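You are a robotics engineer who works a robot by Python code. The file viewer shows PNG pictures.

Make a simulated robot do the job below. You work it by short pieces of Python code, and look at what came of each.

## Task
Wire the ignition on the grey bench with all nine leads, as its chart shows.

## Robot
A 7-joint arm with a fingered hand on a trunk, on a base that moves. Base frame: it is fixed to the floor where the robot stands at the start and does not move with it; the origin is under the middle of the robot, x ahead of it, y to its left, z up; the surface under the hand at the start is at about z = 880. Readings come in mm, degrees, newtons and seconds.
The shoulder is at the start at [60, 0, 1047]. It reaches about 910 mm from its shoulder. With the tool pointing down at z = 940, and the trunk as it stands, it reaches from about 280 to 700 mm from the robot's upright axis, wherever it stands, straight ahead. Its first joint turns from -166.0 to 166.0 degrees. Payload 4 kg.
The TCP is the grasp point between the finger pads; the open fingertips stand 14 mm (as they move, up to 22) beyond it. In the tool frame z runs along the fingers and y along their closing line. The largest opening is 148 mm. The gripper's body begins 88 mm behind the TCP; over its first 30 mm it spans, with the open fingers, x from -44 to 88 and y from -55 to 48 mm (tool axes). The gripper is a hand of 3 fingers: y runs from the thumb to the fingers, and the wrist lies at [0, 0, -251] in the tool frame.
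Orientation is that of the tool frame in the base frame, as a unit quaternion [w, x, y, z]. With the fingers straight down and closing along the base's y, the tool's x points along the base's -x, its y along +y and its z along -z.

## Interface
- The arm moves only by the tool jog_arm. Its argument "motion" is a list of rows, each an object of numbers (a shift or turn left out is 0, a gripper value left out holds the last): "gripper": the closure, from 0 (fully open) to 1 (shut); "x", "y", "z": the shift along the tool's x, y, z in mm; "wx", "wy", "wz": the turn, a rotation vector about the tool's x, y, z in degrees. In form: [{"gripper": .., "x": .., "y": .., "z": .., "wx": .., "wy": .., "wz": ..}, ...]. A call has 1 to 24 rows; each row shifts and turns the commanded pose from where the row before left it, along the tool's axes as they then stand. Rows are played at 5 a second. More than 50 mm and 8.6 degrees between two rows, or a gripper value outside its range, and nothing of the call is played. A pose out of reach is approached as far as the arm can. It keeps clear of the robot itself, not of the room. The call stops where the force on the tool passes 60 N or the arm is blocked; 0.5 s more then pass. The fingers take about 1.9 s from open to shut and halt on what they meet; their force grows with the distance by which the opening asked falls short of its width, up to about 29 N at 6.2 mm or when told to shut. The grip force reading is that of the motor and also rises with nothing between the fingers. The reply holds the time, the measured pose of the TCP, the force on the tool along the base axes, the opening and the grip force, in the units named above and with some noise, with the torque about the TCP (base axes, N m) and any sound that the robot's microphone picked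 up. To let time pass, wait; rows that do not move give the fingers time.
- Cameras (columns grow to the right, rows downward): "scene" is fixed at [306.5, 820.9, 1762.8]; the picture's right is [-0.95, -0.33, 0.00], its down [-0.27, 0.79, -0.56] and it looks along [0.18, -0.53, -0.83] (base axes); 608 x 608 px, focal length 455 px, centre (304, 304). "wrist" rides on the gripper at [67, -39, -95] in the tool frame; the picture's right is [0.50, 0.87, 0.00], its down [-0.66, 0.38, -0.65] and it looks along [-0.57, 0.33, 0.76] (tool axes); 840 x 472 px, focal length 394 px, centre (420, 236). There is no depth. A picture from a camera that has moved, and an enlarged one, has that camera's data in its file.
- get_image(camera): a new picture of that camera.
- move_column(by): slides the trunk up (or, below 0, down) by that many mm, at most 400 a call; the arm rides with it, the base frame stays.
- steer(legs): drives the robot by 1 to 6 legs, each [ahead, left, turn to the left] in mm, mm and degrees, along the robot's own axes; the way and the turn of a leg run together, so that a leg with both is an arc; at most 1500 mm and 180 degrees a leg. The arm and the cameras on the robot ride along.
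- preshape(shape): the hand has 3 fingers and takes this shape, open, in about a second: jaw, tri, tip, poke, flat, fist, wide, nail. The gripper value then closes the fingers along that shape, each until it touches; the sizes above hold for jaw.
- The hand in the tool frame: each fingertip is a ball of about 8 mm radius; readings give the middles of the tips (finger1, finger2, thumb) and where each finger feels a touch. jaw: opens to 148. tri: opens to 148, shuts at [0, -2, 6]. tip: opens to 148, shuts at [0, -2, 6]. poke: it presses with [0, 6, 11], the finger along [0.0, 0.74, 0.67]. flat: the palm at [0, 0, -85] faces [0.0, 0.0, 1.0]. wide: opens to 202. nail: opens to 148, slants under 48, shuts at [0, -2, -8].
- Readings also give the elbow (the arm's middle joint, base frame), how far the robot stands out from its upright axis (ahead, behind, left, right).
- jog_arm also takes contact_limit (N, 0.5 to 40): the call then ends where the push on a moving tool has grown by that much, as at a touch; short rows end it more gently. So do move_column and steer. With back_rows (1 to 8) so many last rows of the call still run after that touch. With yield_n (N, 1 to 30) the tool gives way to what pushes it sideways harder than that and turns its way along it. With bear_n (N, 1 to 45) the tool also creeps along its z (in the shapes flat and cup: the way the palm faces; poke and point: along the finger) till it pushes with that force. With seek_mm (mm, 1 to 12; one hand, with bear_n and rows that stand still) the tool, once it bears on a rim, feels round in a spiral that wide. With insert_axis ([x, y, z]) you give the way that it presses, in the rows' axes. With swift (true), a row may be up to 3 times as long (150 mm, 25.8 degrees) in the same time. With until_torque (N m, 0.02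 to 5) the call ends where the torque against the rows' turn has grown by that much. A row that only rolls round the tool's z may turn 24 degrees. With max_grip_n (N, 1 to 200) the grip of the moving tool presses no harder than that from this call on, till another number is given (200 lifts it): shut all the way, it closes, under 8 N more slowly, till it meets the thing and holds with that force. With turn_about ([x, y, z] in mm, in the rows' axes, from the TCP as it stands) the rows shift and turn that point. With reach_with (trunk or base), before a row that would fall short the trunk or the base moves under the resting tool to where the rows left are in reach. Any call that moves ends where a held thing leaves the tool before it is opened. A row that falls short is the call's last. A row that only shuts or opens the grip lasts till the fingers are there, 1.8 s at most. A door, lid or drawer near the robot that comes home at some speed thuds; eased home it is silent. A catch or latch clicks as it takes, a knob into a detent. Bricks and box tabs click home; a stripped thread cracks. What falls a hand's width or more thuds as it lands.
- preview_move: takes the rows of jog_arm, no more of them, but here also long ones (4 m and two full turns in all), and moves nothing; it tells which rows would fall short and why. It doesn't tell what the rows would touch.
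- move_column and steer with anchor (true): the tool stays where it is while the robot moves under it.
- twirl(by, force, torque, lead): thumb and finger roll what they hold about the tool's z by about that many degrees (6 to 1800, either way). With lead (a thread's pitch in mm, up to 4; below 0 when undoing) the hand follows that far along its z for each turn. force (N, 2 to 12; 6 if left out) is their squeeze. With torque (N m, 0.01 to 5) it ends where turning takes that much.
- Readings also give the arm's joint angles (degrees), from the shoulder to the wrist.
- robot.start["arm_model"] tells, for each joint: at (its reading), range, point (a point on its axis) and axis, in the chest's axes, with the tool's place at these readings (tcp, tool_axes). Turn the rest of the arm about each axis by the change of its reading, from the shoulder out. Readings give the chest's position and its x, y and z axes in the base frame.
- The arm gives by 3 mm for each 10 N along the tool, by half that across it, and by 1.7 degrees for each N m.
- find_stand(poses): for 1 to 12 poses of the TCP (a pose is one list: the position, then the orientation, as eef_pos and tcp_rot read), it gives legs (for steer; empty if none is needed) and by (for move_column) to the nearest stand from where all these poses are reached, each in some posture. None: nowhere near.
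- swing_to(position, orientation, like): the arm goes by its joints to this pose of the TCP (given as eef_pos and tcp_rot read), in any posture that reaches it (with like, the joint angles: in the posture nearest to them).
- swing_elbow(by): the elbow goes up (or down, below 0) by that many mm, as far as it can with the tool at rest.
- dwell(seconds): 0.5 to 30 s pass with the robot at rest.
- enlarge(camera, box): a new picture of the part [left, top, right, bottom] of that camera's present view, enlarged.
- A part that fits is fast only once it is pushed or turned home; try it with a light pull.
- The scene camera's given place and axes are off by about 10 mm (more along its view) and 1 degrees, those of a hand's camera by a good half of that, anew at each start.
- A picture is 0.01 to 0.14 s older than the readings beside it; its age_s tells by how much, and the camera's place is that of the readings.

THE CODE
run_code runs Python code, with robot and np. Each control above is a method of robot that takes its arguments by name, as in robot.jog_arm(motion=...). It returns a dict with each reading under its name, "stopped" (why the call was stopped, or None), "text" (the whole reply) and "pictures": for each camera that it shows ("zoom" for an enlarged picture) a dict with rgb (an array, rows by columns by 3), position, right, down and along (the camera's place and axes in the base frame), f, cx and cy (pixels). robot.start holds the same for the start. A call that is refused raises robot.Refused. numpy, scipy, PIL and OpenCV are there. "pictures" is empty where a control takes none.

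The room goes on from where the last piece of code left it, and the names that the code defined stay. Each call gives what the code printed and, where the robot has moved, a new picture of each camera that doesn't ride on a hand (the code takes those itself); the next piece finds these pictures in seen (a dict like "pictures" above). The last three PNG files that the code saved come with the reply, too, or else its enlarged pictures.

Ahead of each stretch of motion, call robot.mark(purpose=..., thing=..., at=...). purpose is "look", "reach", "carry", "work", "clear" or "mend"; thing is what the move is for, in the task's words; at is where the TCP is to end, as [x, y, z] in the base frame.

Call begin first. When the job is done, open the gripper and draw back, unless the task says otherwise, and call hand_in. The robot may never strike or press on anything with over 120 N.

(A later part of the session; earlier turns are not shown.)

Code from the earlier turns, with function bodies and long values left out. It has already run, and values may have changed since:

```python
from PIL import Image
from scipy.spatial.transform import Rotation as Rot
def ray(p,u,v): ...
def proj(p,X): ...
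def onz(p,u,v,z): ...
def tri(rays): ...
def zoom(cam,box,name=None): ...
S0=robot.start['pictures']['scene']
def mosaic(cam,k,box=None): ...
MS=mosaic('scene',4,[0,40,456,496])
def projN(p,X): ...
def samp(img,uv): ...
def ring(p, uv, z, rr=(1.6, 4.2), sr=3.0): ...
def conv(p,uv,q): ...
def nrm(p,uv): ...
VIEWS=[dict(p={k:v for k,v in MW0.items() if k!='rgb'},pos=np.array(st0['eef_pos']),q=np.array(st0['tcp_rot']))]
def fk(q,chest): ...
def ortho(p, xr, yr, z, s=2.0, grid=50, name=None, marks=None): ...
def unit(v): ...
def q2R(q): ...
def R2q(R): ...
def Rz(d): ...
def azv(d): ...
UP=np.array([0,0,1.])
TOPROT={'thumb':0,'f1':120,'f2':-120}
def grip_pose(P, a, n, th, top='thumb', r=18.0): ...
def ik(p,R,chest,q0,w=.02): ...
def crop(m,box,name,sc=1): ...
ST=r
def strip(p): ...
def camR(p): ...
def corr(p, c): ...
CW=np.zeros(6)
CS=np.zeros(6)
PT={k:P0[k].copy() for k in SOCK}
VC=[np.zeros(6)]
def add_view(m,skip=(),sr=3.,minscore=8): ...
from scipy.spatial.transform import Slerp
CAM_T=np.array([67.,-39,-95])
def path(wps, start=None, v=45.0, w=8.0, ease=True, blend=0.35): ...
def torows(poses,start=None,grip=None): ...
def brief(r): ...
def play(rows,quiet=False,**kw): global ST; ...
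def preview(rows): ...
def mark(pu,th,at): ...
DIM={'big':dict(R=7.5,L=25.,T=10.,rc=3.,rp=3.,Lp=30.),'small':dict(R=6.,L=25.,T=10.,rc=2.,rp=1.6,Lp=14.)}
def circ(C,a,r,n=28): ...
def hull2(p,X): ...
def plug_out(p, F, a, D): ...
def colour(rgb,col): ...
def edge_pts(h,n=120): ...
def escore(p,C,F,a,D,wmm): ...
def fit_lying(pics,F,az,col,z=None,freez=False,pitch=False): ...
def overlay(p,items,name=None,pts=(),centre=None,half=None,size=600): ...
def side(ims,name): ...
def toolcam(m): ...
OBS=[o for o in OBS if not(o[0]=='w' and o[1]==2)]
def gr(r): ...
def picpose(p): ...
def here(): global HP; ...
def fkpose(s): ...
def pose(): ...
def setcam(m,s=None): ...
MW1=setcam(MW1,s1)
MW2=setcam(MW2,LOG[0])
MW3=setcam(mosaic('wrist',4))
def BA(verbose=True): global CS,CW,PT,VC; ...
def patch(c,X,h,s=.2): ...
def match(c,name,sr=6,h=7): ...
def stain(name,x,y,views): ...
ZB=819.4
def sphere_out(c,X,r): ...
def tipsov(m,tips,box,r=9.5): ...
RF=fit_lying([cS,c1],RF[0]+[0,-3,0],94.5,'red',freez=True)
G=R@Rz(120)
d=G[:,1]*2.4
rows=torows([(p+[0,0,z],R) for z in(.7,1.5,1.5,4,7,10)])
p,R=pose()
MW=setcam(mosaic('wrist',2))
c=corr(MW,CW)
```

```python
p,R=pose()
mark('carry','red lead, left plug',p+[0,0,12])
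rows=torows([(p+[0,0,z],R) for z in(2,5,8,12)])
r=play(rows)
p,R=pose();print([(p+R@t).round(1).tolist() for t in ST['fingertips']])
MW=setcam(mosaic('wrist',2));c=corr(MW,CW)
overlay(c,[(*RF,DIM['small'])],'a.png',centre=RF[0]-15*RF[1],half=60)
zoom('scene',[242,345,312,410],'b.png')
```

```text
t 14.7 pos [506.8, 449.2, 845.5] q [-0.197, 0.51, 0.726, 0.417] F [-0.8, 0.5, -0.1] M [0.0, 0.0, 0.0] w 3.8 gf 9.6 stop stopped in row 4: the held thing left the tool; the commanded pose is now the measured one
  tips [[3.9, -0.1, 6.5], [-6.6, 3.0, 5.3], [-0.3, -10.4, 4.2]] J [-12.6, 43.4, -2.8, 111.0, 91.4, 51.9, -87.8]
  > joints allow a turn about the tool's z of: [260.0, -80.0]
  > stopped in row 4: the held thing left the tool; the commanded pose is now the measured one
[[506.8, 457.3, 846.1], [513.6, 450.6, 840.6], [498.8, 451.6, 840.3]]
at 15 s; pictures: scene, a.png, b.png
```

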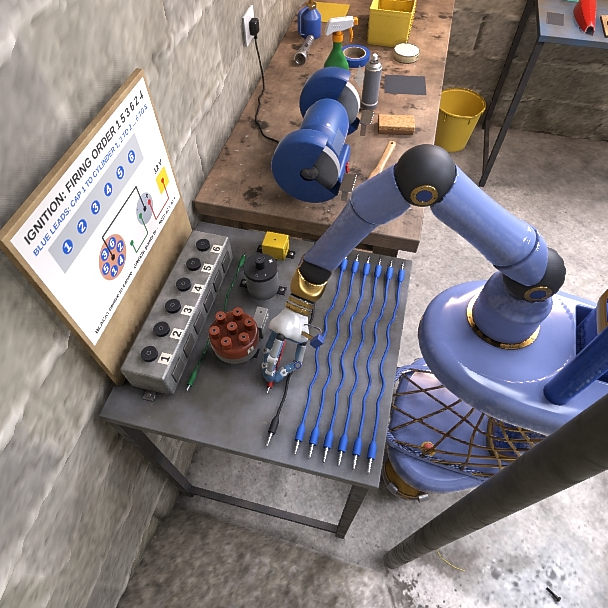

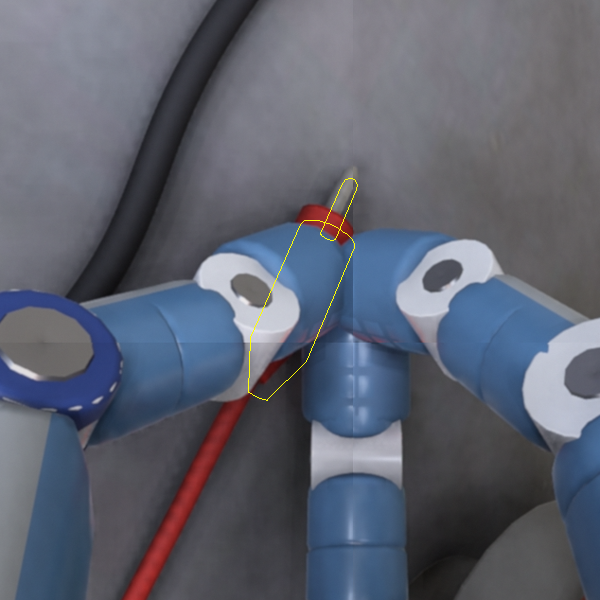

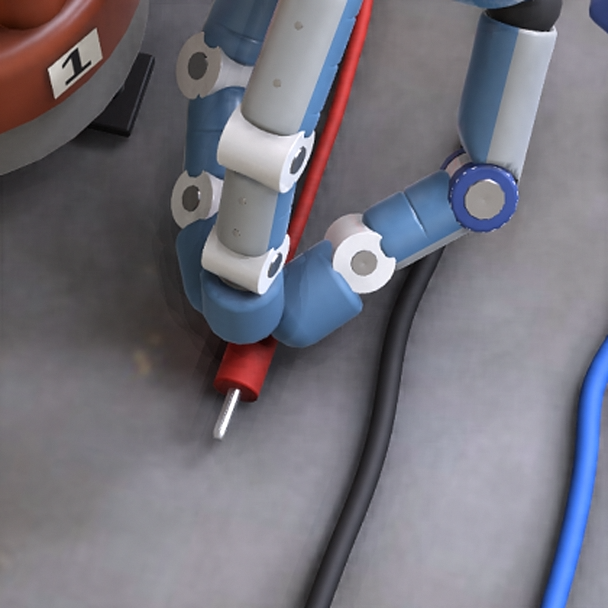

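```python
TH=45;ag=azv(83)
P=np.array([506.,450,ZB+9.3+9])
pg,Rg=grip_pose(P,ag,UP,TH,'f1',r=18.)
mark('mend','red lead, left plug',pg)
rows=torows(path([(pg,Rg)],v=10,w=5),grip=gr(18))+[dict()]
r=play(rows)
p,R=pose();print([(p+R@t).round(1).tolist() for t in ST['fingertips']])
MW=setcam(mosaic('wrist',3,[280,80,560,315]));c=corr(MW,CW)
zs=corr(zoom('scene',[242,345,312,410]),CS)
RF=fit_lying([zs,c],RF[0]+[-3,0,0],92,'red')
side([overlay(q,[(*RF,DIM['small'])],centre=RF[0]-15*RF[1],half=45) for q in(c,zs)],'a.png')
```

```text
t 15.7 pos [506.4, 451.4, 848.5] q [-0.169, 0.509, 0.771, 0.343] F [0.5, -0.2, -0.3] M [-0.01, -0.03, 0.01] w 20.5 gf 0.0 stop None
  tips [[14.6, 8.6, 7.0], [-15.1, 8.5, 6.5], [-0.1, -17.3, 5.3]] J [-18.6, 40.5, -6.4, 107.7, 79.2, 46.3, -74.7]
  > joints allow a turn about the tool's z of: [240.0, -100.0]
[[508.6, 467.8, 854.9], [521.1, 447.6, 837.1], [491.4, 450.4, 837.9]]
red face [505.4 472.1 825.4] az 92.0 pitch 0.0 score 0.38
at 16 s; pictures: scene, a.png
```

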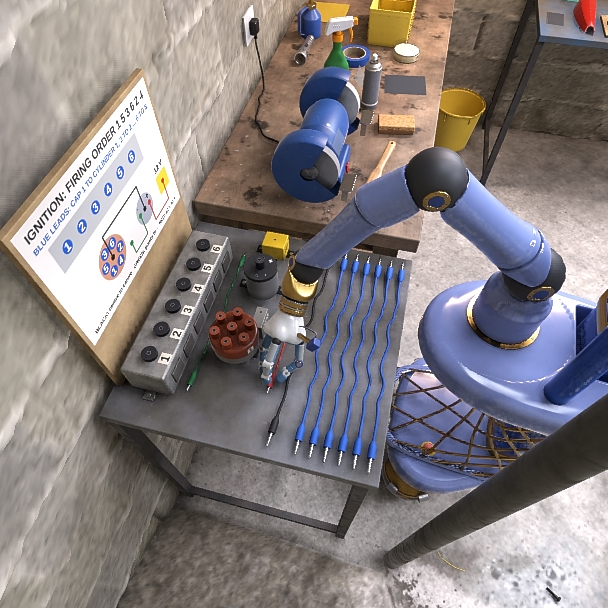

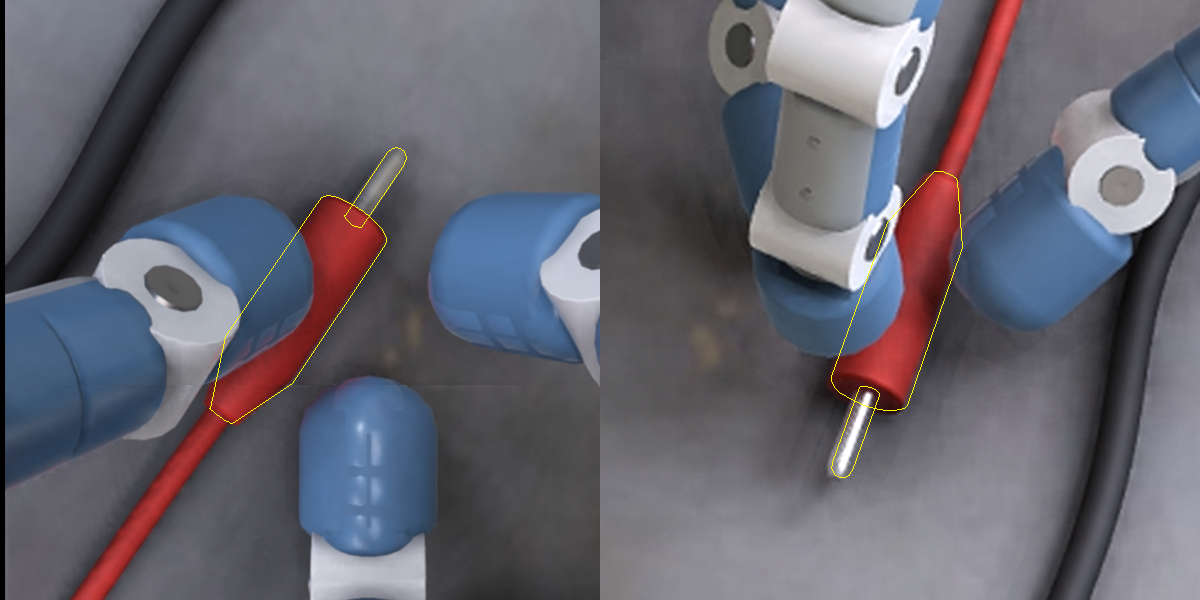

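```python
p,R=pose()
q=p+[-.3,3.5,0]
mark('mend','red lead, left plug',q+[0,0,-9])
ps=[(p+[-.15,2,-1],R),(q+[0,0,-3],R)]+[(q+[0,0,-z],R) for z in(5,6.5,7.5,8.3,9,9.7,10.4,11.1,12)]
r=play(torows(ps),contact_limit=2.)
p,R=pose();print(p,[(p+R@t).round(1).tolist() for t in ST['fingertips']])
def look(box=[280,80,560,315],k=3,sbox=None,X=None):
    global cw_,cs_
    cw_=corr(setcam(mosaic('wrist',k,box)),CW)
    if sbox is None:
        u=proj(corr(S0,CS),pose()[0] if X is None else X);sbox=[u[0]-35,u[1]-35,u[0]+35,u[1]+35]
    cs_=corr(zoom('scene',[float(x) for x in sbox]),CS)
    return cw_,cs_
look()
side([overlay(q,[(*RF,DIM['small'])],centre=RF[0]-15*RF[1],half=45) for q in(cw_,cs_)],'a.png')
```

```text
t 17.8 pos [504.9, 455.4, 840.4] q [-0.169, 0.51, 0.77, 0.343] F [-0.3, 0.0, 1.6] M [-0.01, 0.05, 0.0] w 18.9 gf 0.1 stop stopped in row 8: the force on the tool changed by as much as was asked; the commanded pose now lies on the row's line, as far along as the tool got
  tips [[14.6, 8.6, 7.0], [-15.1, 8.5, 6.5], [-0.3, -16.6, 5.5]] J [-18.7, 41.6, -5.8, 107.4, 80.3, 45.6, -75.6]
  > touch: [-, -, [-4.6, -18.1, 14.0]]
  > joints allow a turn about the tool's z of: [240.0, -100.0]
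  > stopped in row 8: the force on the tool changed by as much as was asked; the commanded pose now lies on the row's line, as far along as the tool got
[506.3 455.7 840.3] [[508.5, 472.5, 847.3], [520.9, 452.2, 829.5], [491.9, 455.3, 830.3]]
at 18 s; pictures: scene, a.png
```

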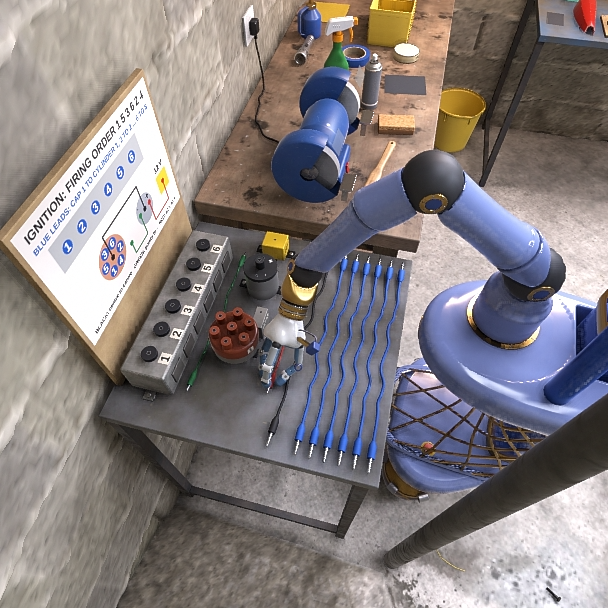

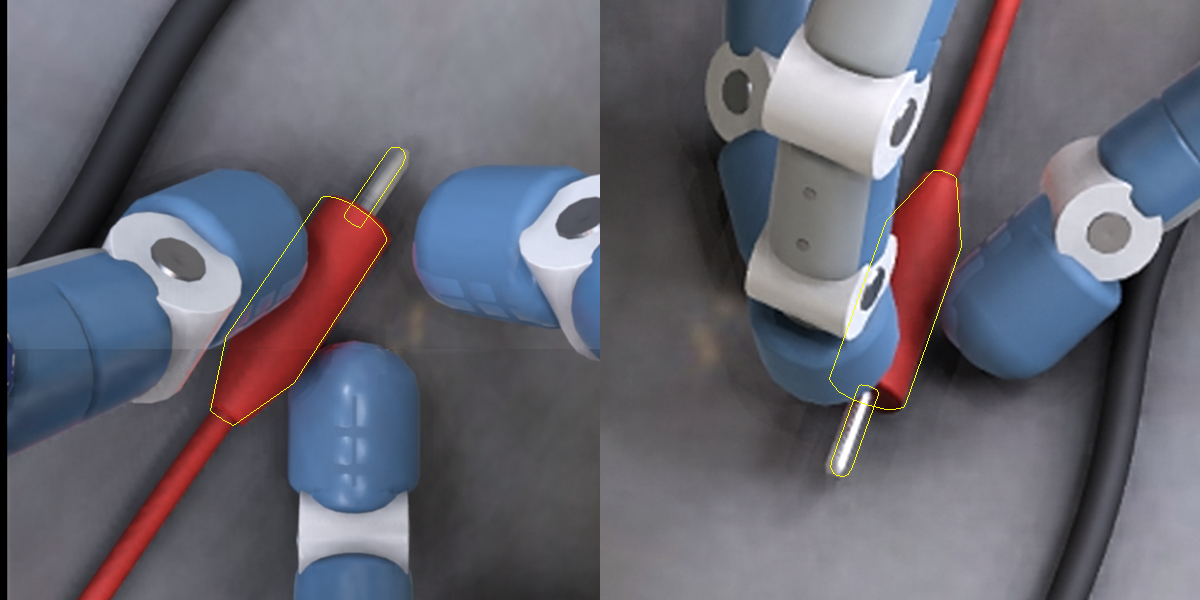

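```python
p,R=pose()
mark('mend','red lead, left plug',p)
rows=torows([(p+[0,0,.4],R)])+[dict(gripper=gr(12.)),dict(),dict(),dict()]
r=play(rows,max_grip_n=7)
p,R=pose();print(p,[(p+R@t).round(1).tolist() for t in ST['fingertips']])
look()
side([overlay(q,[(*RF,DIM['small'])],centre=RF[0]-15*RF[1],half=45) for q in(cw_,cs_)],'a.png')
```

```text
t 19.7 pos [505.0, 455.5, 840.7] q [-0.169, 0.51, 0.77, 0.344] F [-0.8, -0.8, 1.4] M [0.0, 0.03, -0.02] w 9.5 gf 3.6 stop None
  tips [[6.0, 3.1, 2.5], [-10.0, 6.5, 5.4], [0.2, -12.0, 6.0]] J [-18.7, 41.6, -5.8, 107.5, 80.3, 45.6, -75.6]
  > mean force: [0.09, -0.24, 0.03]
  > touch: [-, [-9.8, 0.8, 7.8], [-5.3, -8.1, 8.7]]
  > joints allow a turn about the tool's z of: [240.0, -100.0]
[505.7 455.6 839.8] [[506.2, 462.1, 842.8], [516.2, 454.3, 832.1], [495.3, 457.0, 831.4]]
at 20 s; pictures: scene, a.png
```

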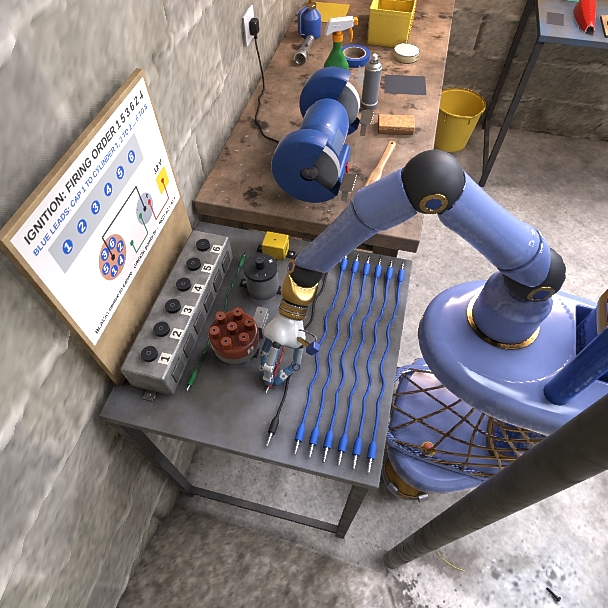

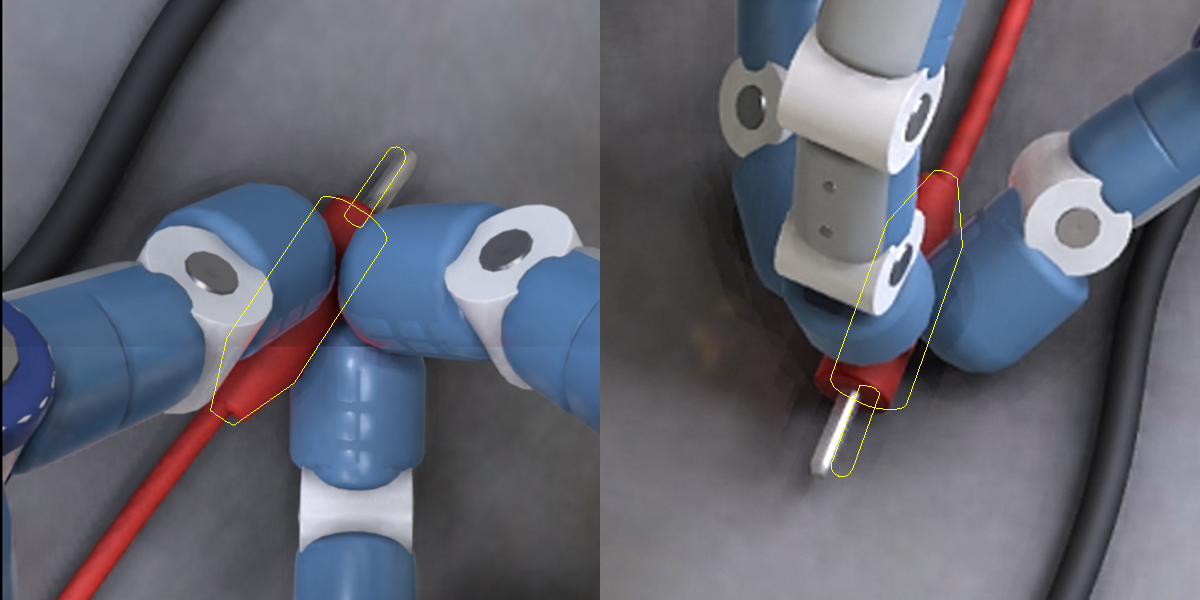

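```python
p,R=pose()
mark('carry','red lead, left plug',p+[0,0,15])
rows=torows([(p+[0,0,z],R) for z in(2,5,10,15)])
r=play(rows)
p,R=pose();print(p,[(p+R@t).round(1).tolist() for t in ST['fingertips']])
look()
side([overlay(q,[(*RF,DIM['small'])],centre=RF[0]-15*RF[1],half=45) for q in(cw_,cs_)],'a.png')
```

```text
t 21.1 pos [505.4, 455.3, 854.6] q [-0.169, 0.51, 0.77, 0.343] F [-0.7, -0.1, 0.1] M [-0.01, -0.02, 0.0] w 7.5 gf 1.6 stop None
  tips [[7.7, 3.4, 3.5], [-8.0, 4.9, 5.0], [-0.1, -8.9, 5.5]] J [-19.0, 39.7, -6.2, 107.6, 78.6, 46.0, -73.3]
  > joints allow a turn about the tool's z of: [240.0, -100.0]
[506.5 455.4 854.3] [[506.6, 463.9, 857.7], [514.7, 454.8, 847.6], [499.0, 457.0, 847.2]]
at 21 s; pictures: scene, a.png
```

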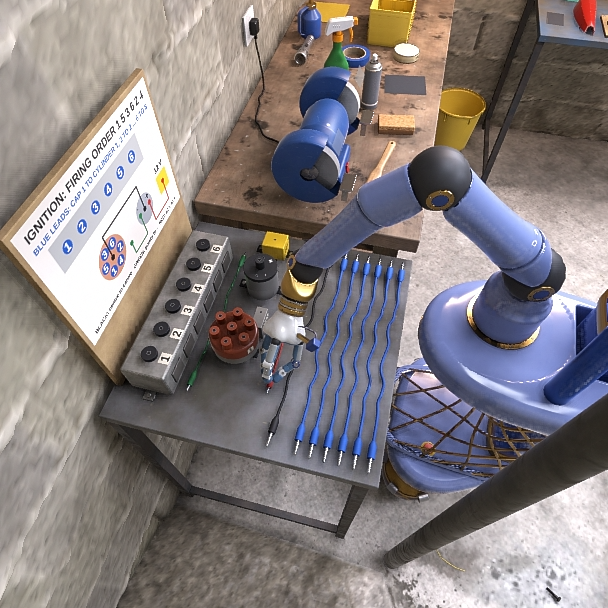

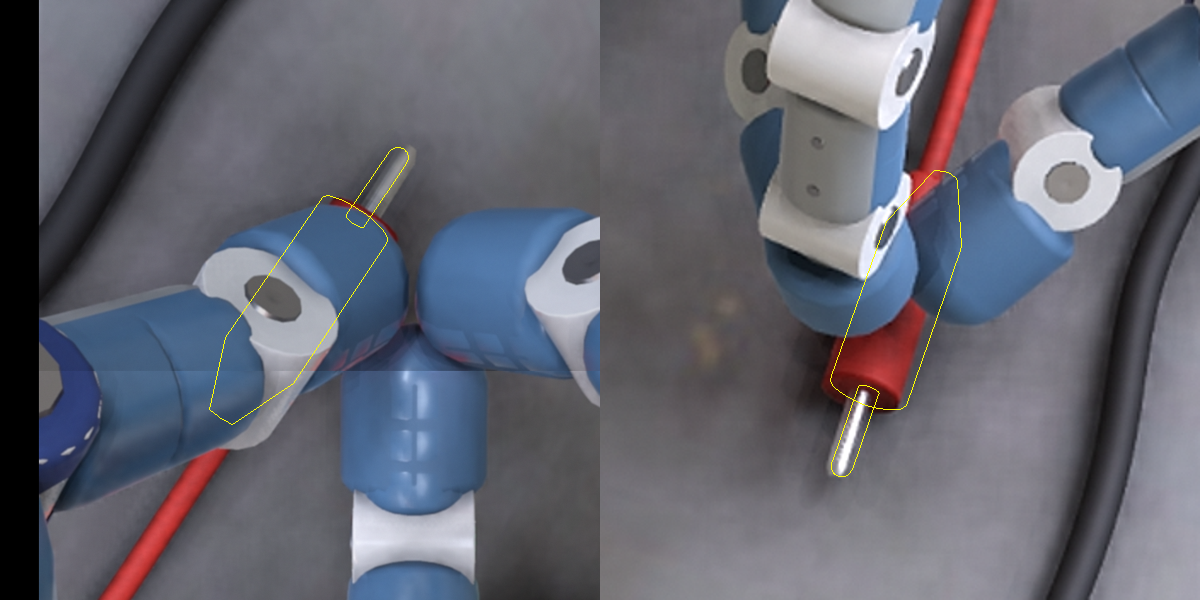

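```python
def std_R(a,lone='thumb',flip=False,tilt=0):
    # plug axis a along the grip frame's -x (flip: +x); tool down
    x=a if flip else -a;z=-UP;G=np.stack([x,np.cross(z,x),z],1);return G@Rz(-TOPROT[lone])
Rn=std_R(azv(92),'f1',flip=True)
p,R=pose()
print(np.degrees(Rot.from_matrix(Rn@R.T).magnitude()))
for lone in TOPROT:
    for flip in(0,1):
        B=std_R(azv(92),lone,flip);print(lone,flip,round(np.degrees(Rot.from_matrix(B@R.T).magnitude())),'cam',(B@CAM_T).round(),ik(np.array([500,450,840.]),B,np.array(ST['chest position']),np.array(ST['joint angles']))[0].round())
```

```text
106.22964159609187
thumb 0 161 cam [ 41. -66.  95.] [ -37.   43.   -7.   86.    7.   51. -155.]
thumb 1 49 cam [-41.  66.  95.] [-61.  53. -47.  86.  42.  60.   2.]
f1 0 91 cam [36. 69. 95.] [-65.  57. -56.  86.  51.  64.  57.]
f1 1 106 cam [-36. -69.  95.] [ -46.   45.  -22.   86.   19.   52. -104.]
f2 0 59 cam [-77.  -3.  95.] [-54.  48. -35.  86.  32.  56. -52.]
f2 1 144 cam [77.  3. 95.] [-19.  45.  20.  86. 163. -52. -18.]
at 21 s; pictures: none, as the robot has not moved
```

```python
Rn=std_R(azv(92),'f1',flip=True)
tgt=np.array([500,452,950.])
p,R=pose()
ps=path([(p+[-8,0,40],Slerp([0,1],Rot.from_matrix([R,Rn]))(.15).as_matrix()),(tgt,Rn)])
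rows=torows(ps,grip=lambda u:max(0.,.85-1.6*max(u-.3,0)))
mark('mend','red lead, left plug',tgt)
r=play(rows)
ST=robot.preshape(shape='nail');brief(ST)
p,R=pose()
tgt=np.array([505,452,880.])
rows=torows(path([(tgt,Rn)],v=14),grip=lambda u:min(.84,.15+u*1.2))
rows=[dict(gripper=.5)]+rows
r=play(rows)
MW=setcam(mosaic('wrist',2));Image.fromarray(MW['rgb']).save('a.png')
zoom('scene',[215,290,335,410],'b.png');0
```

```text
t 24.8 pos [499.6, 452.4, 950.1] q [-0.002, -0.274, 0.962, 0.003] F [0.3, 0.3, -0.3] M [0.0, -0.02, 0.01] w 138.6 gf 0.0 stop None
  tips [[71.2, 39.5, 5.5], [-70.7, 41.1, 6.1], [-0.3, -79.8, 5.9]] J [-40.1, 35.4, -12.8, 79.6, 8.6, 66.1, -96.0]
  > joints allow a turn about the tool's z of: [300.0, -110.0]
t 25.8 pos [499.7, 452.6, 949.7] q [-0.002, -0.274, 0.962, 0.004] F [0.2, 0.0, 0.9] M [0.0, -0.02, -0.01] w 147.5 gf 0.1 stop None
  tips [[71.1, 41.4, 5.0], [-70.7, 41.1, 6.1], [0.3, -81.6, 5.9]] J [-40.1, 35.5, -12.8, 79.5, 8.6, 66.1, -95.9]
t 29.3 pos [505.5, 451.1, 881.3] q [0.001, -0.279, 0.96, -0.001] F [0.6, 0.2, 0.1] M [-0.03, 0.03, 0.02] w 31.1 gf 0.1 stop None
  tips [[18.6, 10.4, -8.5], [-19.5, 11.2, -8.0], [-0.3, -25.3, -8.1]] J [-40.1, 41.0, -12.9, 83.2, 9.9, 56.9, -97.6]
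  > joints allow a turn about the tool's z of: [300.0, -120.0]
at 29 s; pictures: scene, a.png, b.png
```

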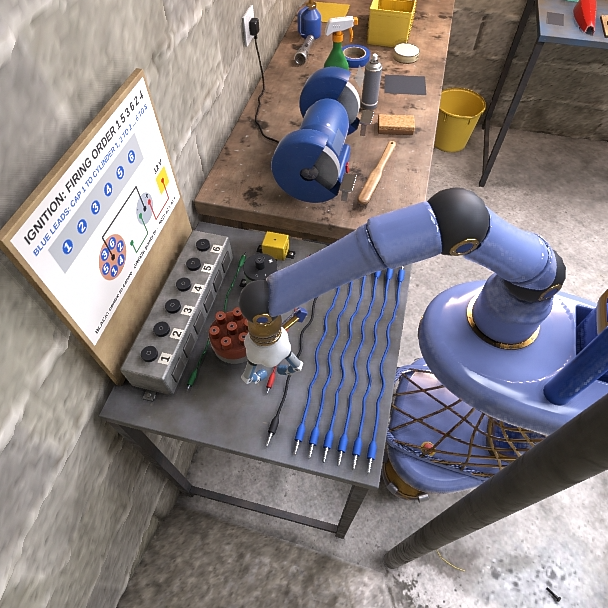

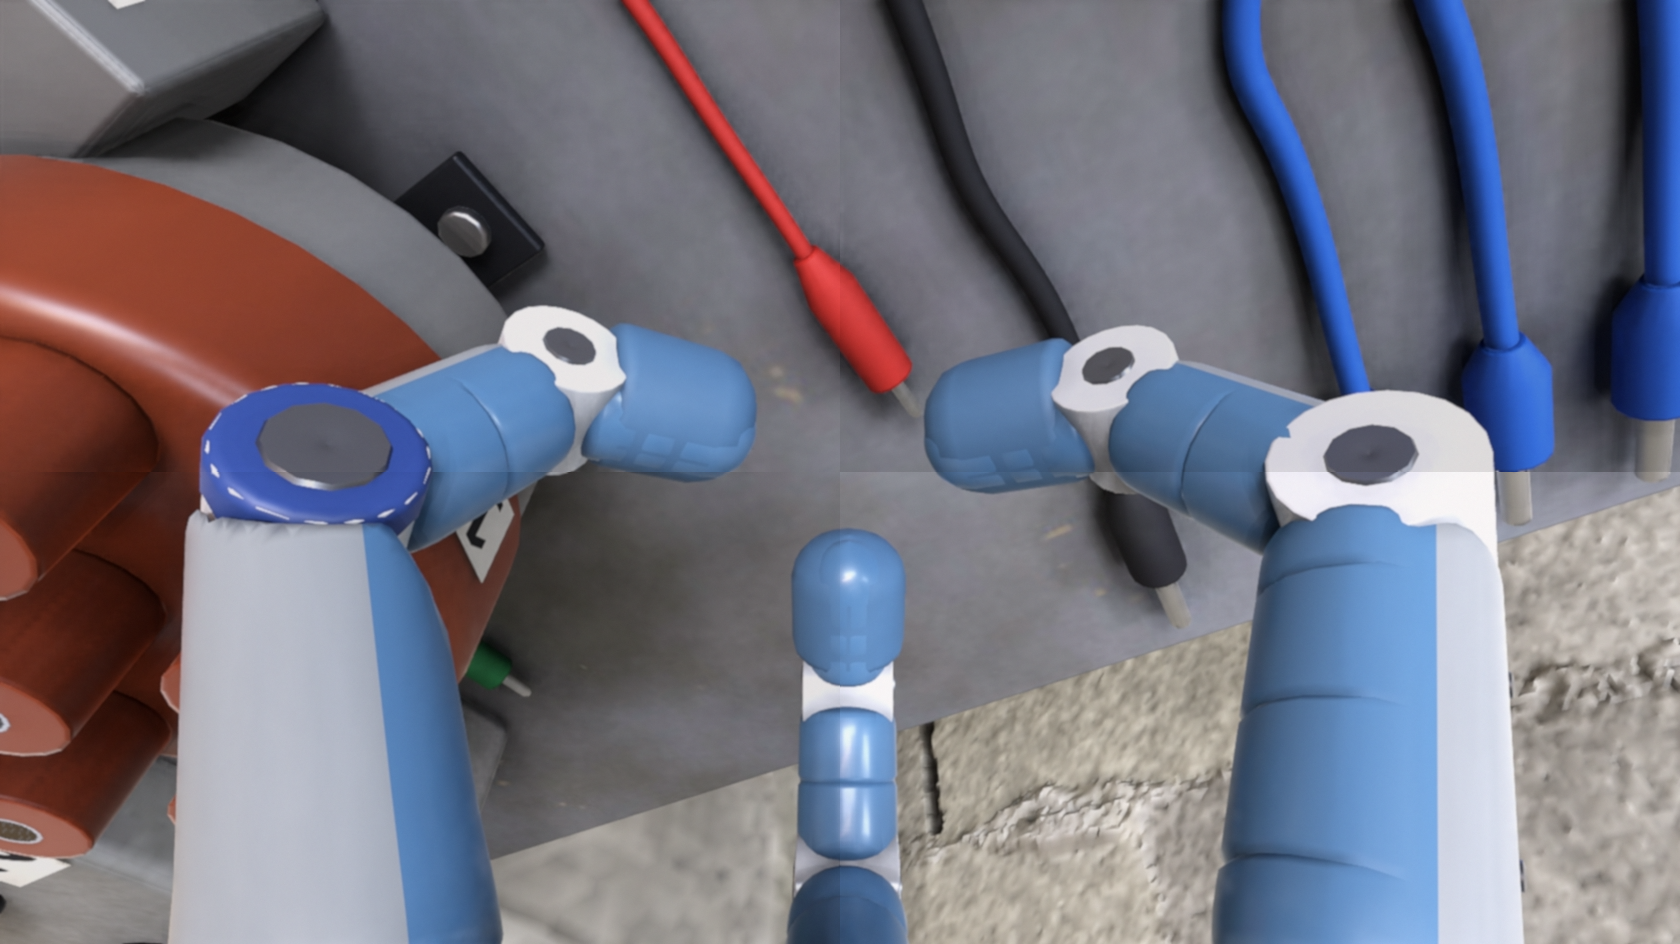

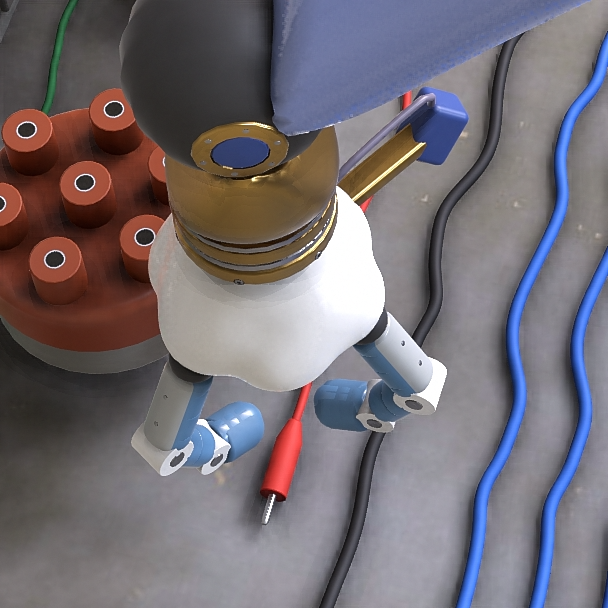

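```python
tc=toolcam(MW);p,R=pose()
for uv in[(569,345),(325,443)]:
    o,d=ray(tc,*uv);X=o+d*(8-o[0])/d[0];print('thumb joint',X,p+R@[0,X[1],X[2]])
c=corr(MW,CW);zs=corr(zoom('scene',[242,345,312,410]),CS)
RF=fit_lying([zs,c],RF[0],92,'red',freez=True)
for uv in[(300,140),(400,203),(480,280),(205,120)]: X=onz(c,*uv,ZB);print(X,np.linalg.norm((X-PT['capc'])[:2]))
cS=corr(MS,CS)
I=overlay(cS,[],pts=list(circ(PT['capc']-[0,0,22],UP,55,24))+list(circ(PT['capc']-[0,0,105],UP,53,24)),centre=PT['capc']-[0,0,40],half=90)
side([I,overlay(c,[(*RF,DIM['small'])],centre=RF[0]-15*RF[1],half=45)],'a.png')
```

```text
thumb joint [  8.  -46.6 -14. ] [530.5 411.5 894.4]
thumb joint [  8.  -61.9 -43.4] [538.7 398.6 924. ]
red face [505.9 471.8 828.1] az 94.7 pitch 0.0 score 0.53
[589.  372.3 819.4] 37.67794174382185
[581.3 390.8 819.4] 31.221710290210275
[579.3 411.8 819.4] 31.4924756064372
[602.4 361.  819.4] 43.35728931733412
at 29 s; pictures: a.png
```

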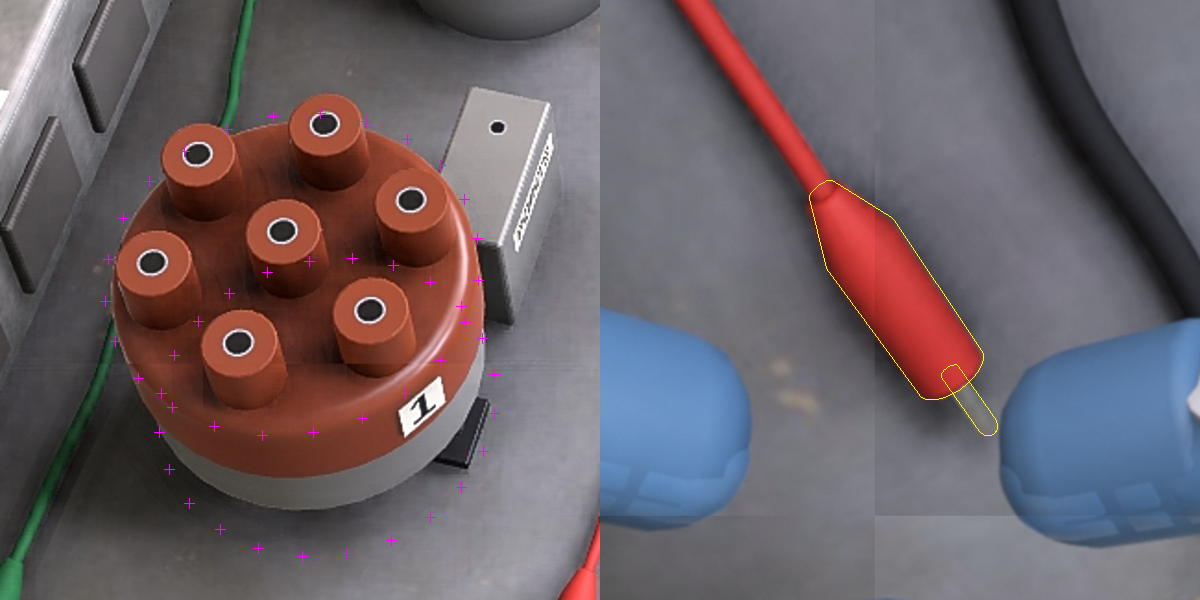

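```python
def add_stains(m,names,i=None,thr=.7):
    if i is None: i=len(VIEWS);VIEWS.append(dict(p=strip(m)))
    c=corr(m,CW)
    for n in names:
        u,s=match(c,n,4);print(n,i,round(float(s),2),onz(c,*u,PT[n][2])-PT[n])
        if s>thr: OBS.append(('w',i,n,nrm(c,u),1.5))
    return i
MW4=setcam(mosaic('wrist',4));add_stains(MW4,['st1','st2'])
BA()
ZB=PT['st1'][2]
c=corr(MW4,CW+VC[4]);zs=corr(zoom('scene',[242,345,312,410]),CS)
RF=fit_lying([zs,c],RF[0],92,'red',freez=True)
overlay(c,[(*RF,DIM['small'])],'a.png',centre=RF[0]-15*RF[1],half=30,size=800);0
```

```text
st1 4 0.74 [0.6 0.8 0. ]
st2 4 0.9 [1.  1.2 0. ]
rms 0.19 []
CW [-0.52, -2.04, -8.36, -0.2, -0.28, -0.25] [0.61, 0.67, 0.95, 0.12, 0.08, 0.13]
CS [-1.52, 13.42, -3.53, 0.04, 0.33, 0.93]
VC [[0.16, 0.06, -0.04, -0.02, 0.02, 0.01], [-0.16, 0.0, -0.04, 0.01, -0.02, 0.0], [-0.1, 0.26, 0.13, -0.01, -0.01, -0.0], [0.06, -0.28, -0.01, 0.01, 0.0, 0.0], [0.03, -0.09, -0.1, 0.01, 0.01, -0.02]]
{'12V': [625.9, 99.1, 869.3], 'plus': [619.5, 190.9, 904.2], 'minus': [615.8, 246.9, 904.2], 'coilc': [617.8, 218.9, 929.3], 'pts': [580.6, 319.7, 869.2], 'capc': [609.9, 404.1, 924.3], 'cap4': [578.4, 382.8, 924.3], 'cap2': [612.5, 366.2, 924.3], 'cap6': [644.0, 387.5, 924.3], 'cap3': [641.4, 425.4, 924.3], 'cap5': [607.3, 442.1, 924.3], 'cap1': [575.7, 420.8, 924.3], 'cy5': [769.9, 264.8, 914.3], 'cy4': [765.6, 326.8, 914.3], 'cy3': [761.3, 388.6, 914.3], 'cy2': [757.1, 450.6, 914.3], 'cy1': [752.7, 512.5, 914.3], 'cy6': [774.3, 202.9, 914.3], 'st1': [532.5, 467.6, 819.0], 'st2': [487.2, 548.1, 819.0]}
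red face [506.1 472.9 825.9] az 94.6 pitch 0.0 score 0.65
at 29 s; pictures: a.png
```

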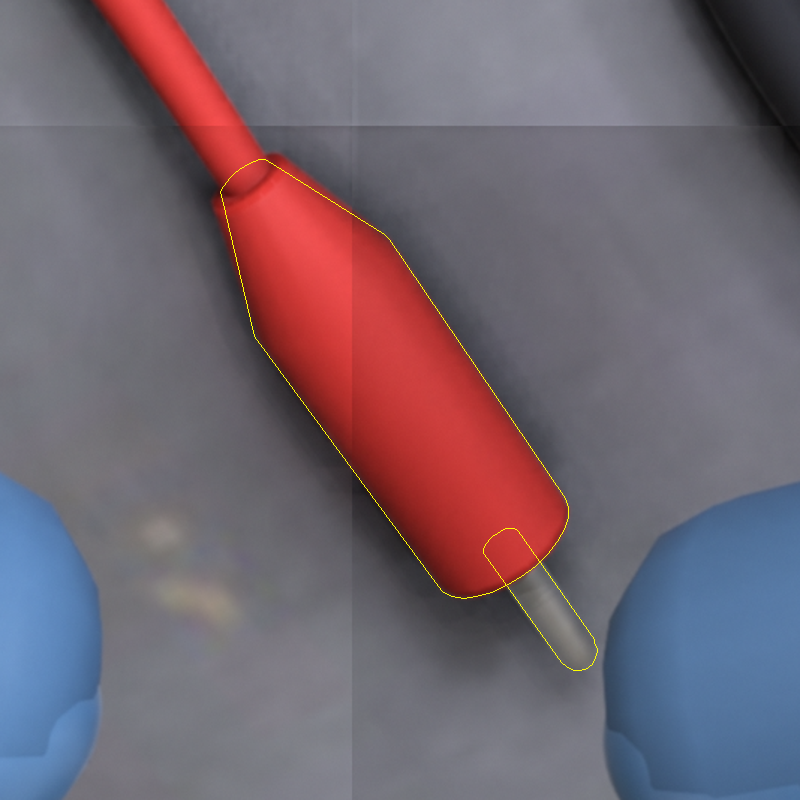

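```python
DIM['small'].update(rc=3.,T=9.5,rp=1.7)
TH=25;ag=azv(89)
P=RF[0]-19*RF[1];P[2]=ZB+8.5
pg,Rg=grip_pose(P,ag,UP,TH,'f1',r=15.)
p,R=pose()
tgt=pg+[-35,-5,100]
ps=path([(tgt,Rg)])
rows=torows(ps,grip=lambda u:max(0.,.84-1.5*max(u-.35,0)));preview(rows)
mark('mend','red lead, left plug',tgt)
r=play(rows,quiet=True)
ST=robot.preshape(shape='jaw')
ps=path([(pg+[-25,-3,60],Rg),(pg+[-3,0,30],Rg),(pg+[0,0,17],Rg)],v=10)
rows=torows(ps,grip=lambda u:min(gr(15.3),.2+u*1.2))
r=play(rows)
p,R=pose();print(pg,p,[(p+R@t).round(1).tolist() for t in ST['fingertips']])
look(sbox=[235,320,325,410])
side([overlay(q,[(*RF,DIM['small'])],centre=RF[0]-15*RF[1],half=h) for q,h in((cw_,45),(cs_,80))],'a.png')
```

```text
preview: every row is in reach
fingertips at the last pose, as now bent (base frame): [[472.0, 448.0, 959.0], [490.0, 435.0, 931.0], [452.0, 435.0, 930.0]]
t 36.9 pos [508.9, 452.2, 853.1] q [-0.263, 0.429, 0.727, 0.467] F [-0.6, -0.5, 0.6] M [-0.01, 0.01, -0.01] w 18.5 gf 0.0 stop None
  tips [[12.9, 7.2, 5.0], [-11.5, 6.6, 5.0], [0.2, -17.5, 6.4]] J [-5.9, 50.3, 1.1, 103.2, 84.2, 63.5, -90.5]
  > joints allow a turn about the tool's z of: [260.0, -80.0]
[507.6 451.7 836.9] [508.9 451.2 853.5] [[508.9, 462.0, 864.7], [520.4, 452.7, 845.3], [493.7, 453.6, 843.0]]
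at 37 s; pictures: scene, a.png
```

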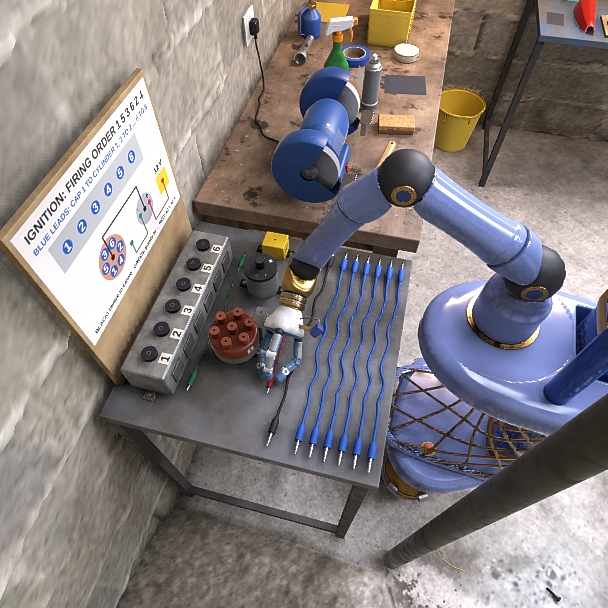

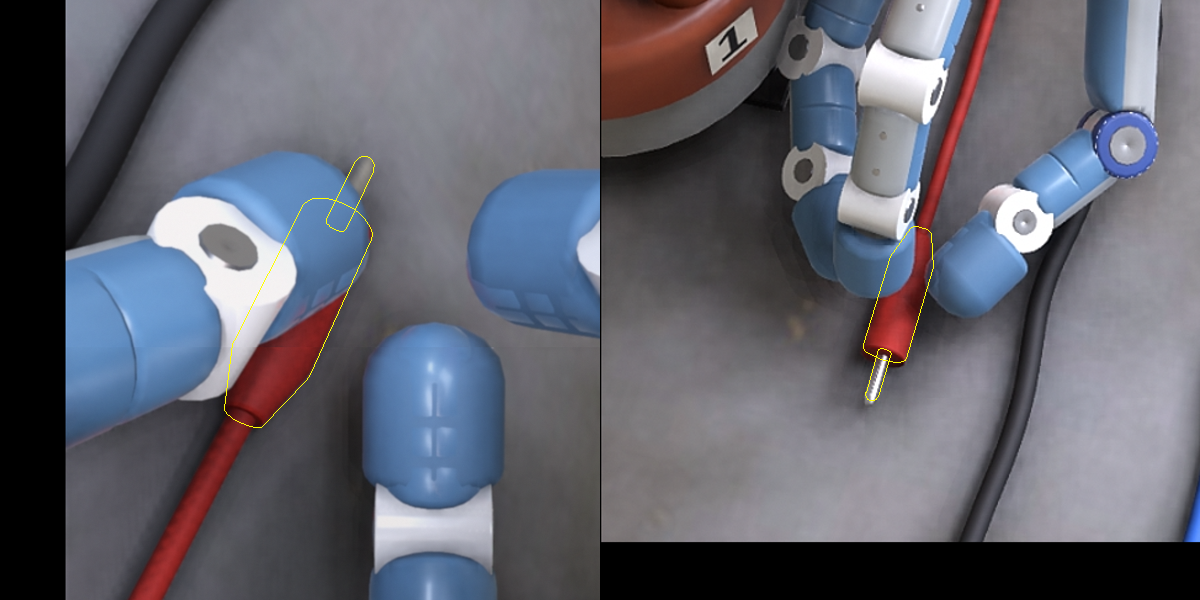

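```python
def tipsW(s=None):
    s=s or ST;p,R=fkpose(s);return np.array([p+R@t for t in s['fingertips']])
def about(p,R,C,rv):
    Q=Rot.from_rotvec(np.radians(rv)).as_matrix();return C+Q@(p-C),Q@R
p,R=pose();T=tipsW();M=(T[1]+T[2])/2
p2,R2=about(p,R,M,RF[1]*3.5);d=P-M
q=p2+[d[0],d[1],0]
mark('mend','red lead, left plug',q+[0,0,d[2]])
ps=[(q+[0,0,-3],R2)]+[(q+[0,0,d[2]+z],R2) for z in(9,6,4,3,2.2,1.5,.8,.1,-.6,-1.3,-2)]
r=play(torows(ps),contact_limit=2.5)
print(pose()[0],tipsW().round(1).tolist())
look()
side([overlay(q,[(*RF,DIM['small'])],centre=RF[0]-15*RF[1],half=45) for q in(cw_,cs_)],'a.png')
```

```text
t 39.0 pos [509.9, 452.5, 839.9] q [-0.285, 0.441, 0.719, 0.455] F [-0.6, 0.3, 2.3] M [-0.01, -0.03, -0.04] w 15.0 gf 0.0 stop stopped in row 8: the force on the tool changed by as much as was asked; the commanded pose now lies on the row's line, as far along as the tool got
  tips [[13.1, 7.2, 6.0], [-12.2, 8.3, 4.2], [1.1, -16.0, 6.0]] J [-5.8, 52.9, 1.2, 101.0, 83.0, 64.3, -87.5]
  > touch: [-, [-33.8, 12.7, -4.7], -]
  > joints allow a turn about the tool's z of: [260.0, -80.0]
  > stopped in row 8: the force on the tool changed by as much as was asked; the commanded pose now lies on the row's line, as far along as the tool got
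[508.7 452.2 840.3] [[509.3, 464.0, 851.3], [521.6, 453.1, 832.0], [493.9, 454.9, 832.2]]
at 39 s; pictures: scene, a.png
```

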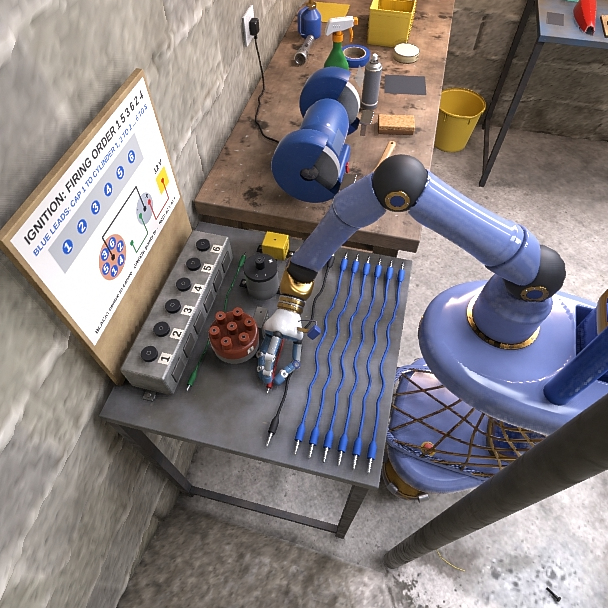

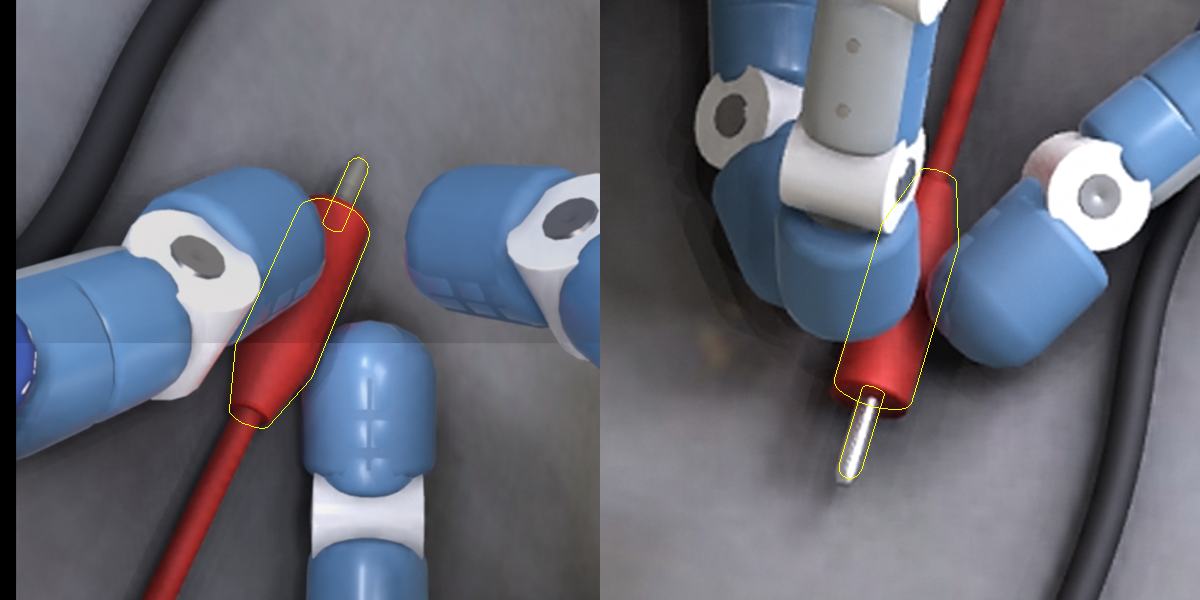

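```python
p,R=pose();print('touch world',p+R@[-33.8,12.7,-4.7])
MW=setcam(mosaic('wrist',2))
def joints(m,tj,fj,k=1):
    tc=toolcam(m);out=[]
    for a,b in zip(tj,fj):
        o,d=ray(tc,a[0]*k,a[1]*k);X=o+d*(8.5-o[0])/d[0]
        n=np.array([.5,-.866,0]);o,d=ray(tc,b[0]*k,b[1]*k);Y=o+d*(8.5-o@n)/(d@n)
        print('thumb r,z',-X[1].round(1),X[2].round(1),' f1 r,z',(Y@[.866,.5,0]).round(1),Y[2].round(1))
print('r=25');joints(MW2,[(652,381),(413,452)],[(1072,354),(1265,464)],2)
print('r=21.5');joints(MW3,[(672,388),(443,457)],[(1060,356),(1245,467)],2)
print('r=82');joints(MW1,[(287,231),(247,444)],[(1416,237),(1470,454)],2)
Image.fromarray(MW['rgb']).save('a.png')
zoom('scene',[245,315,325,395],'b.png');0
```

```text
touch world [535.3 437.8 820. ]
r=25
thumb r,z 35.2 -13.6  f1 r,z 39.3 -9.7
thumb r,z 55.0 -40.3  f1 r,z 52.4 -40.1
r=21.5
thumb r,z 32.5 -13.2  f1 r,z 37.7 -9.1
thumb r,z 52.4 -39.5  f1 r,z 50.7 -39.5
r=82
thumb r,z 78.5 -15.6  f1 r,z 77.9 -15.7
thumb r,z 66.7 -46.3  f1 r,z 66.8 -47.1
at 39 s; pictures: a.png, b.png
```

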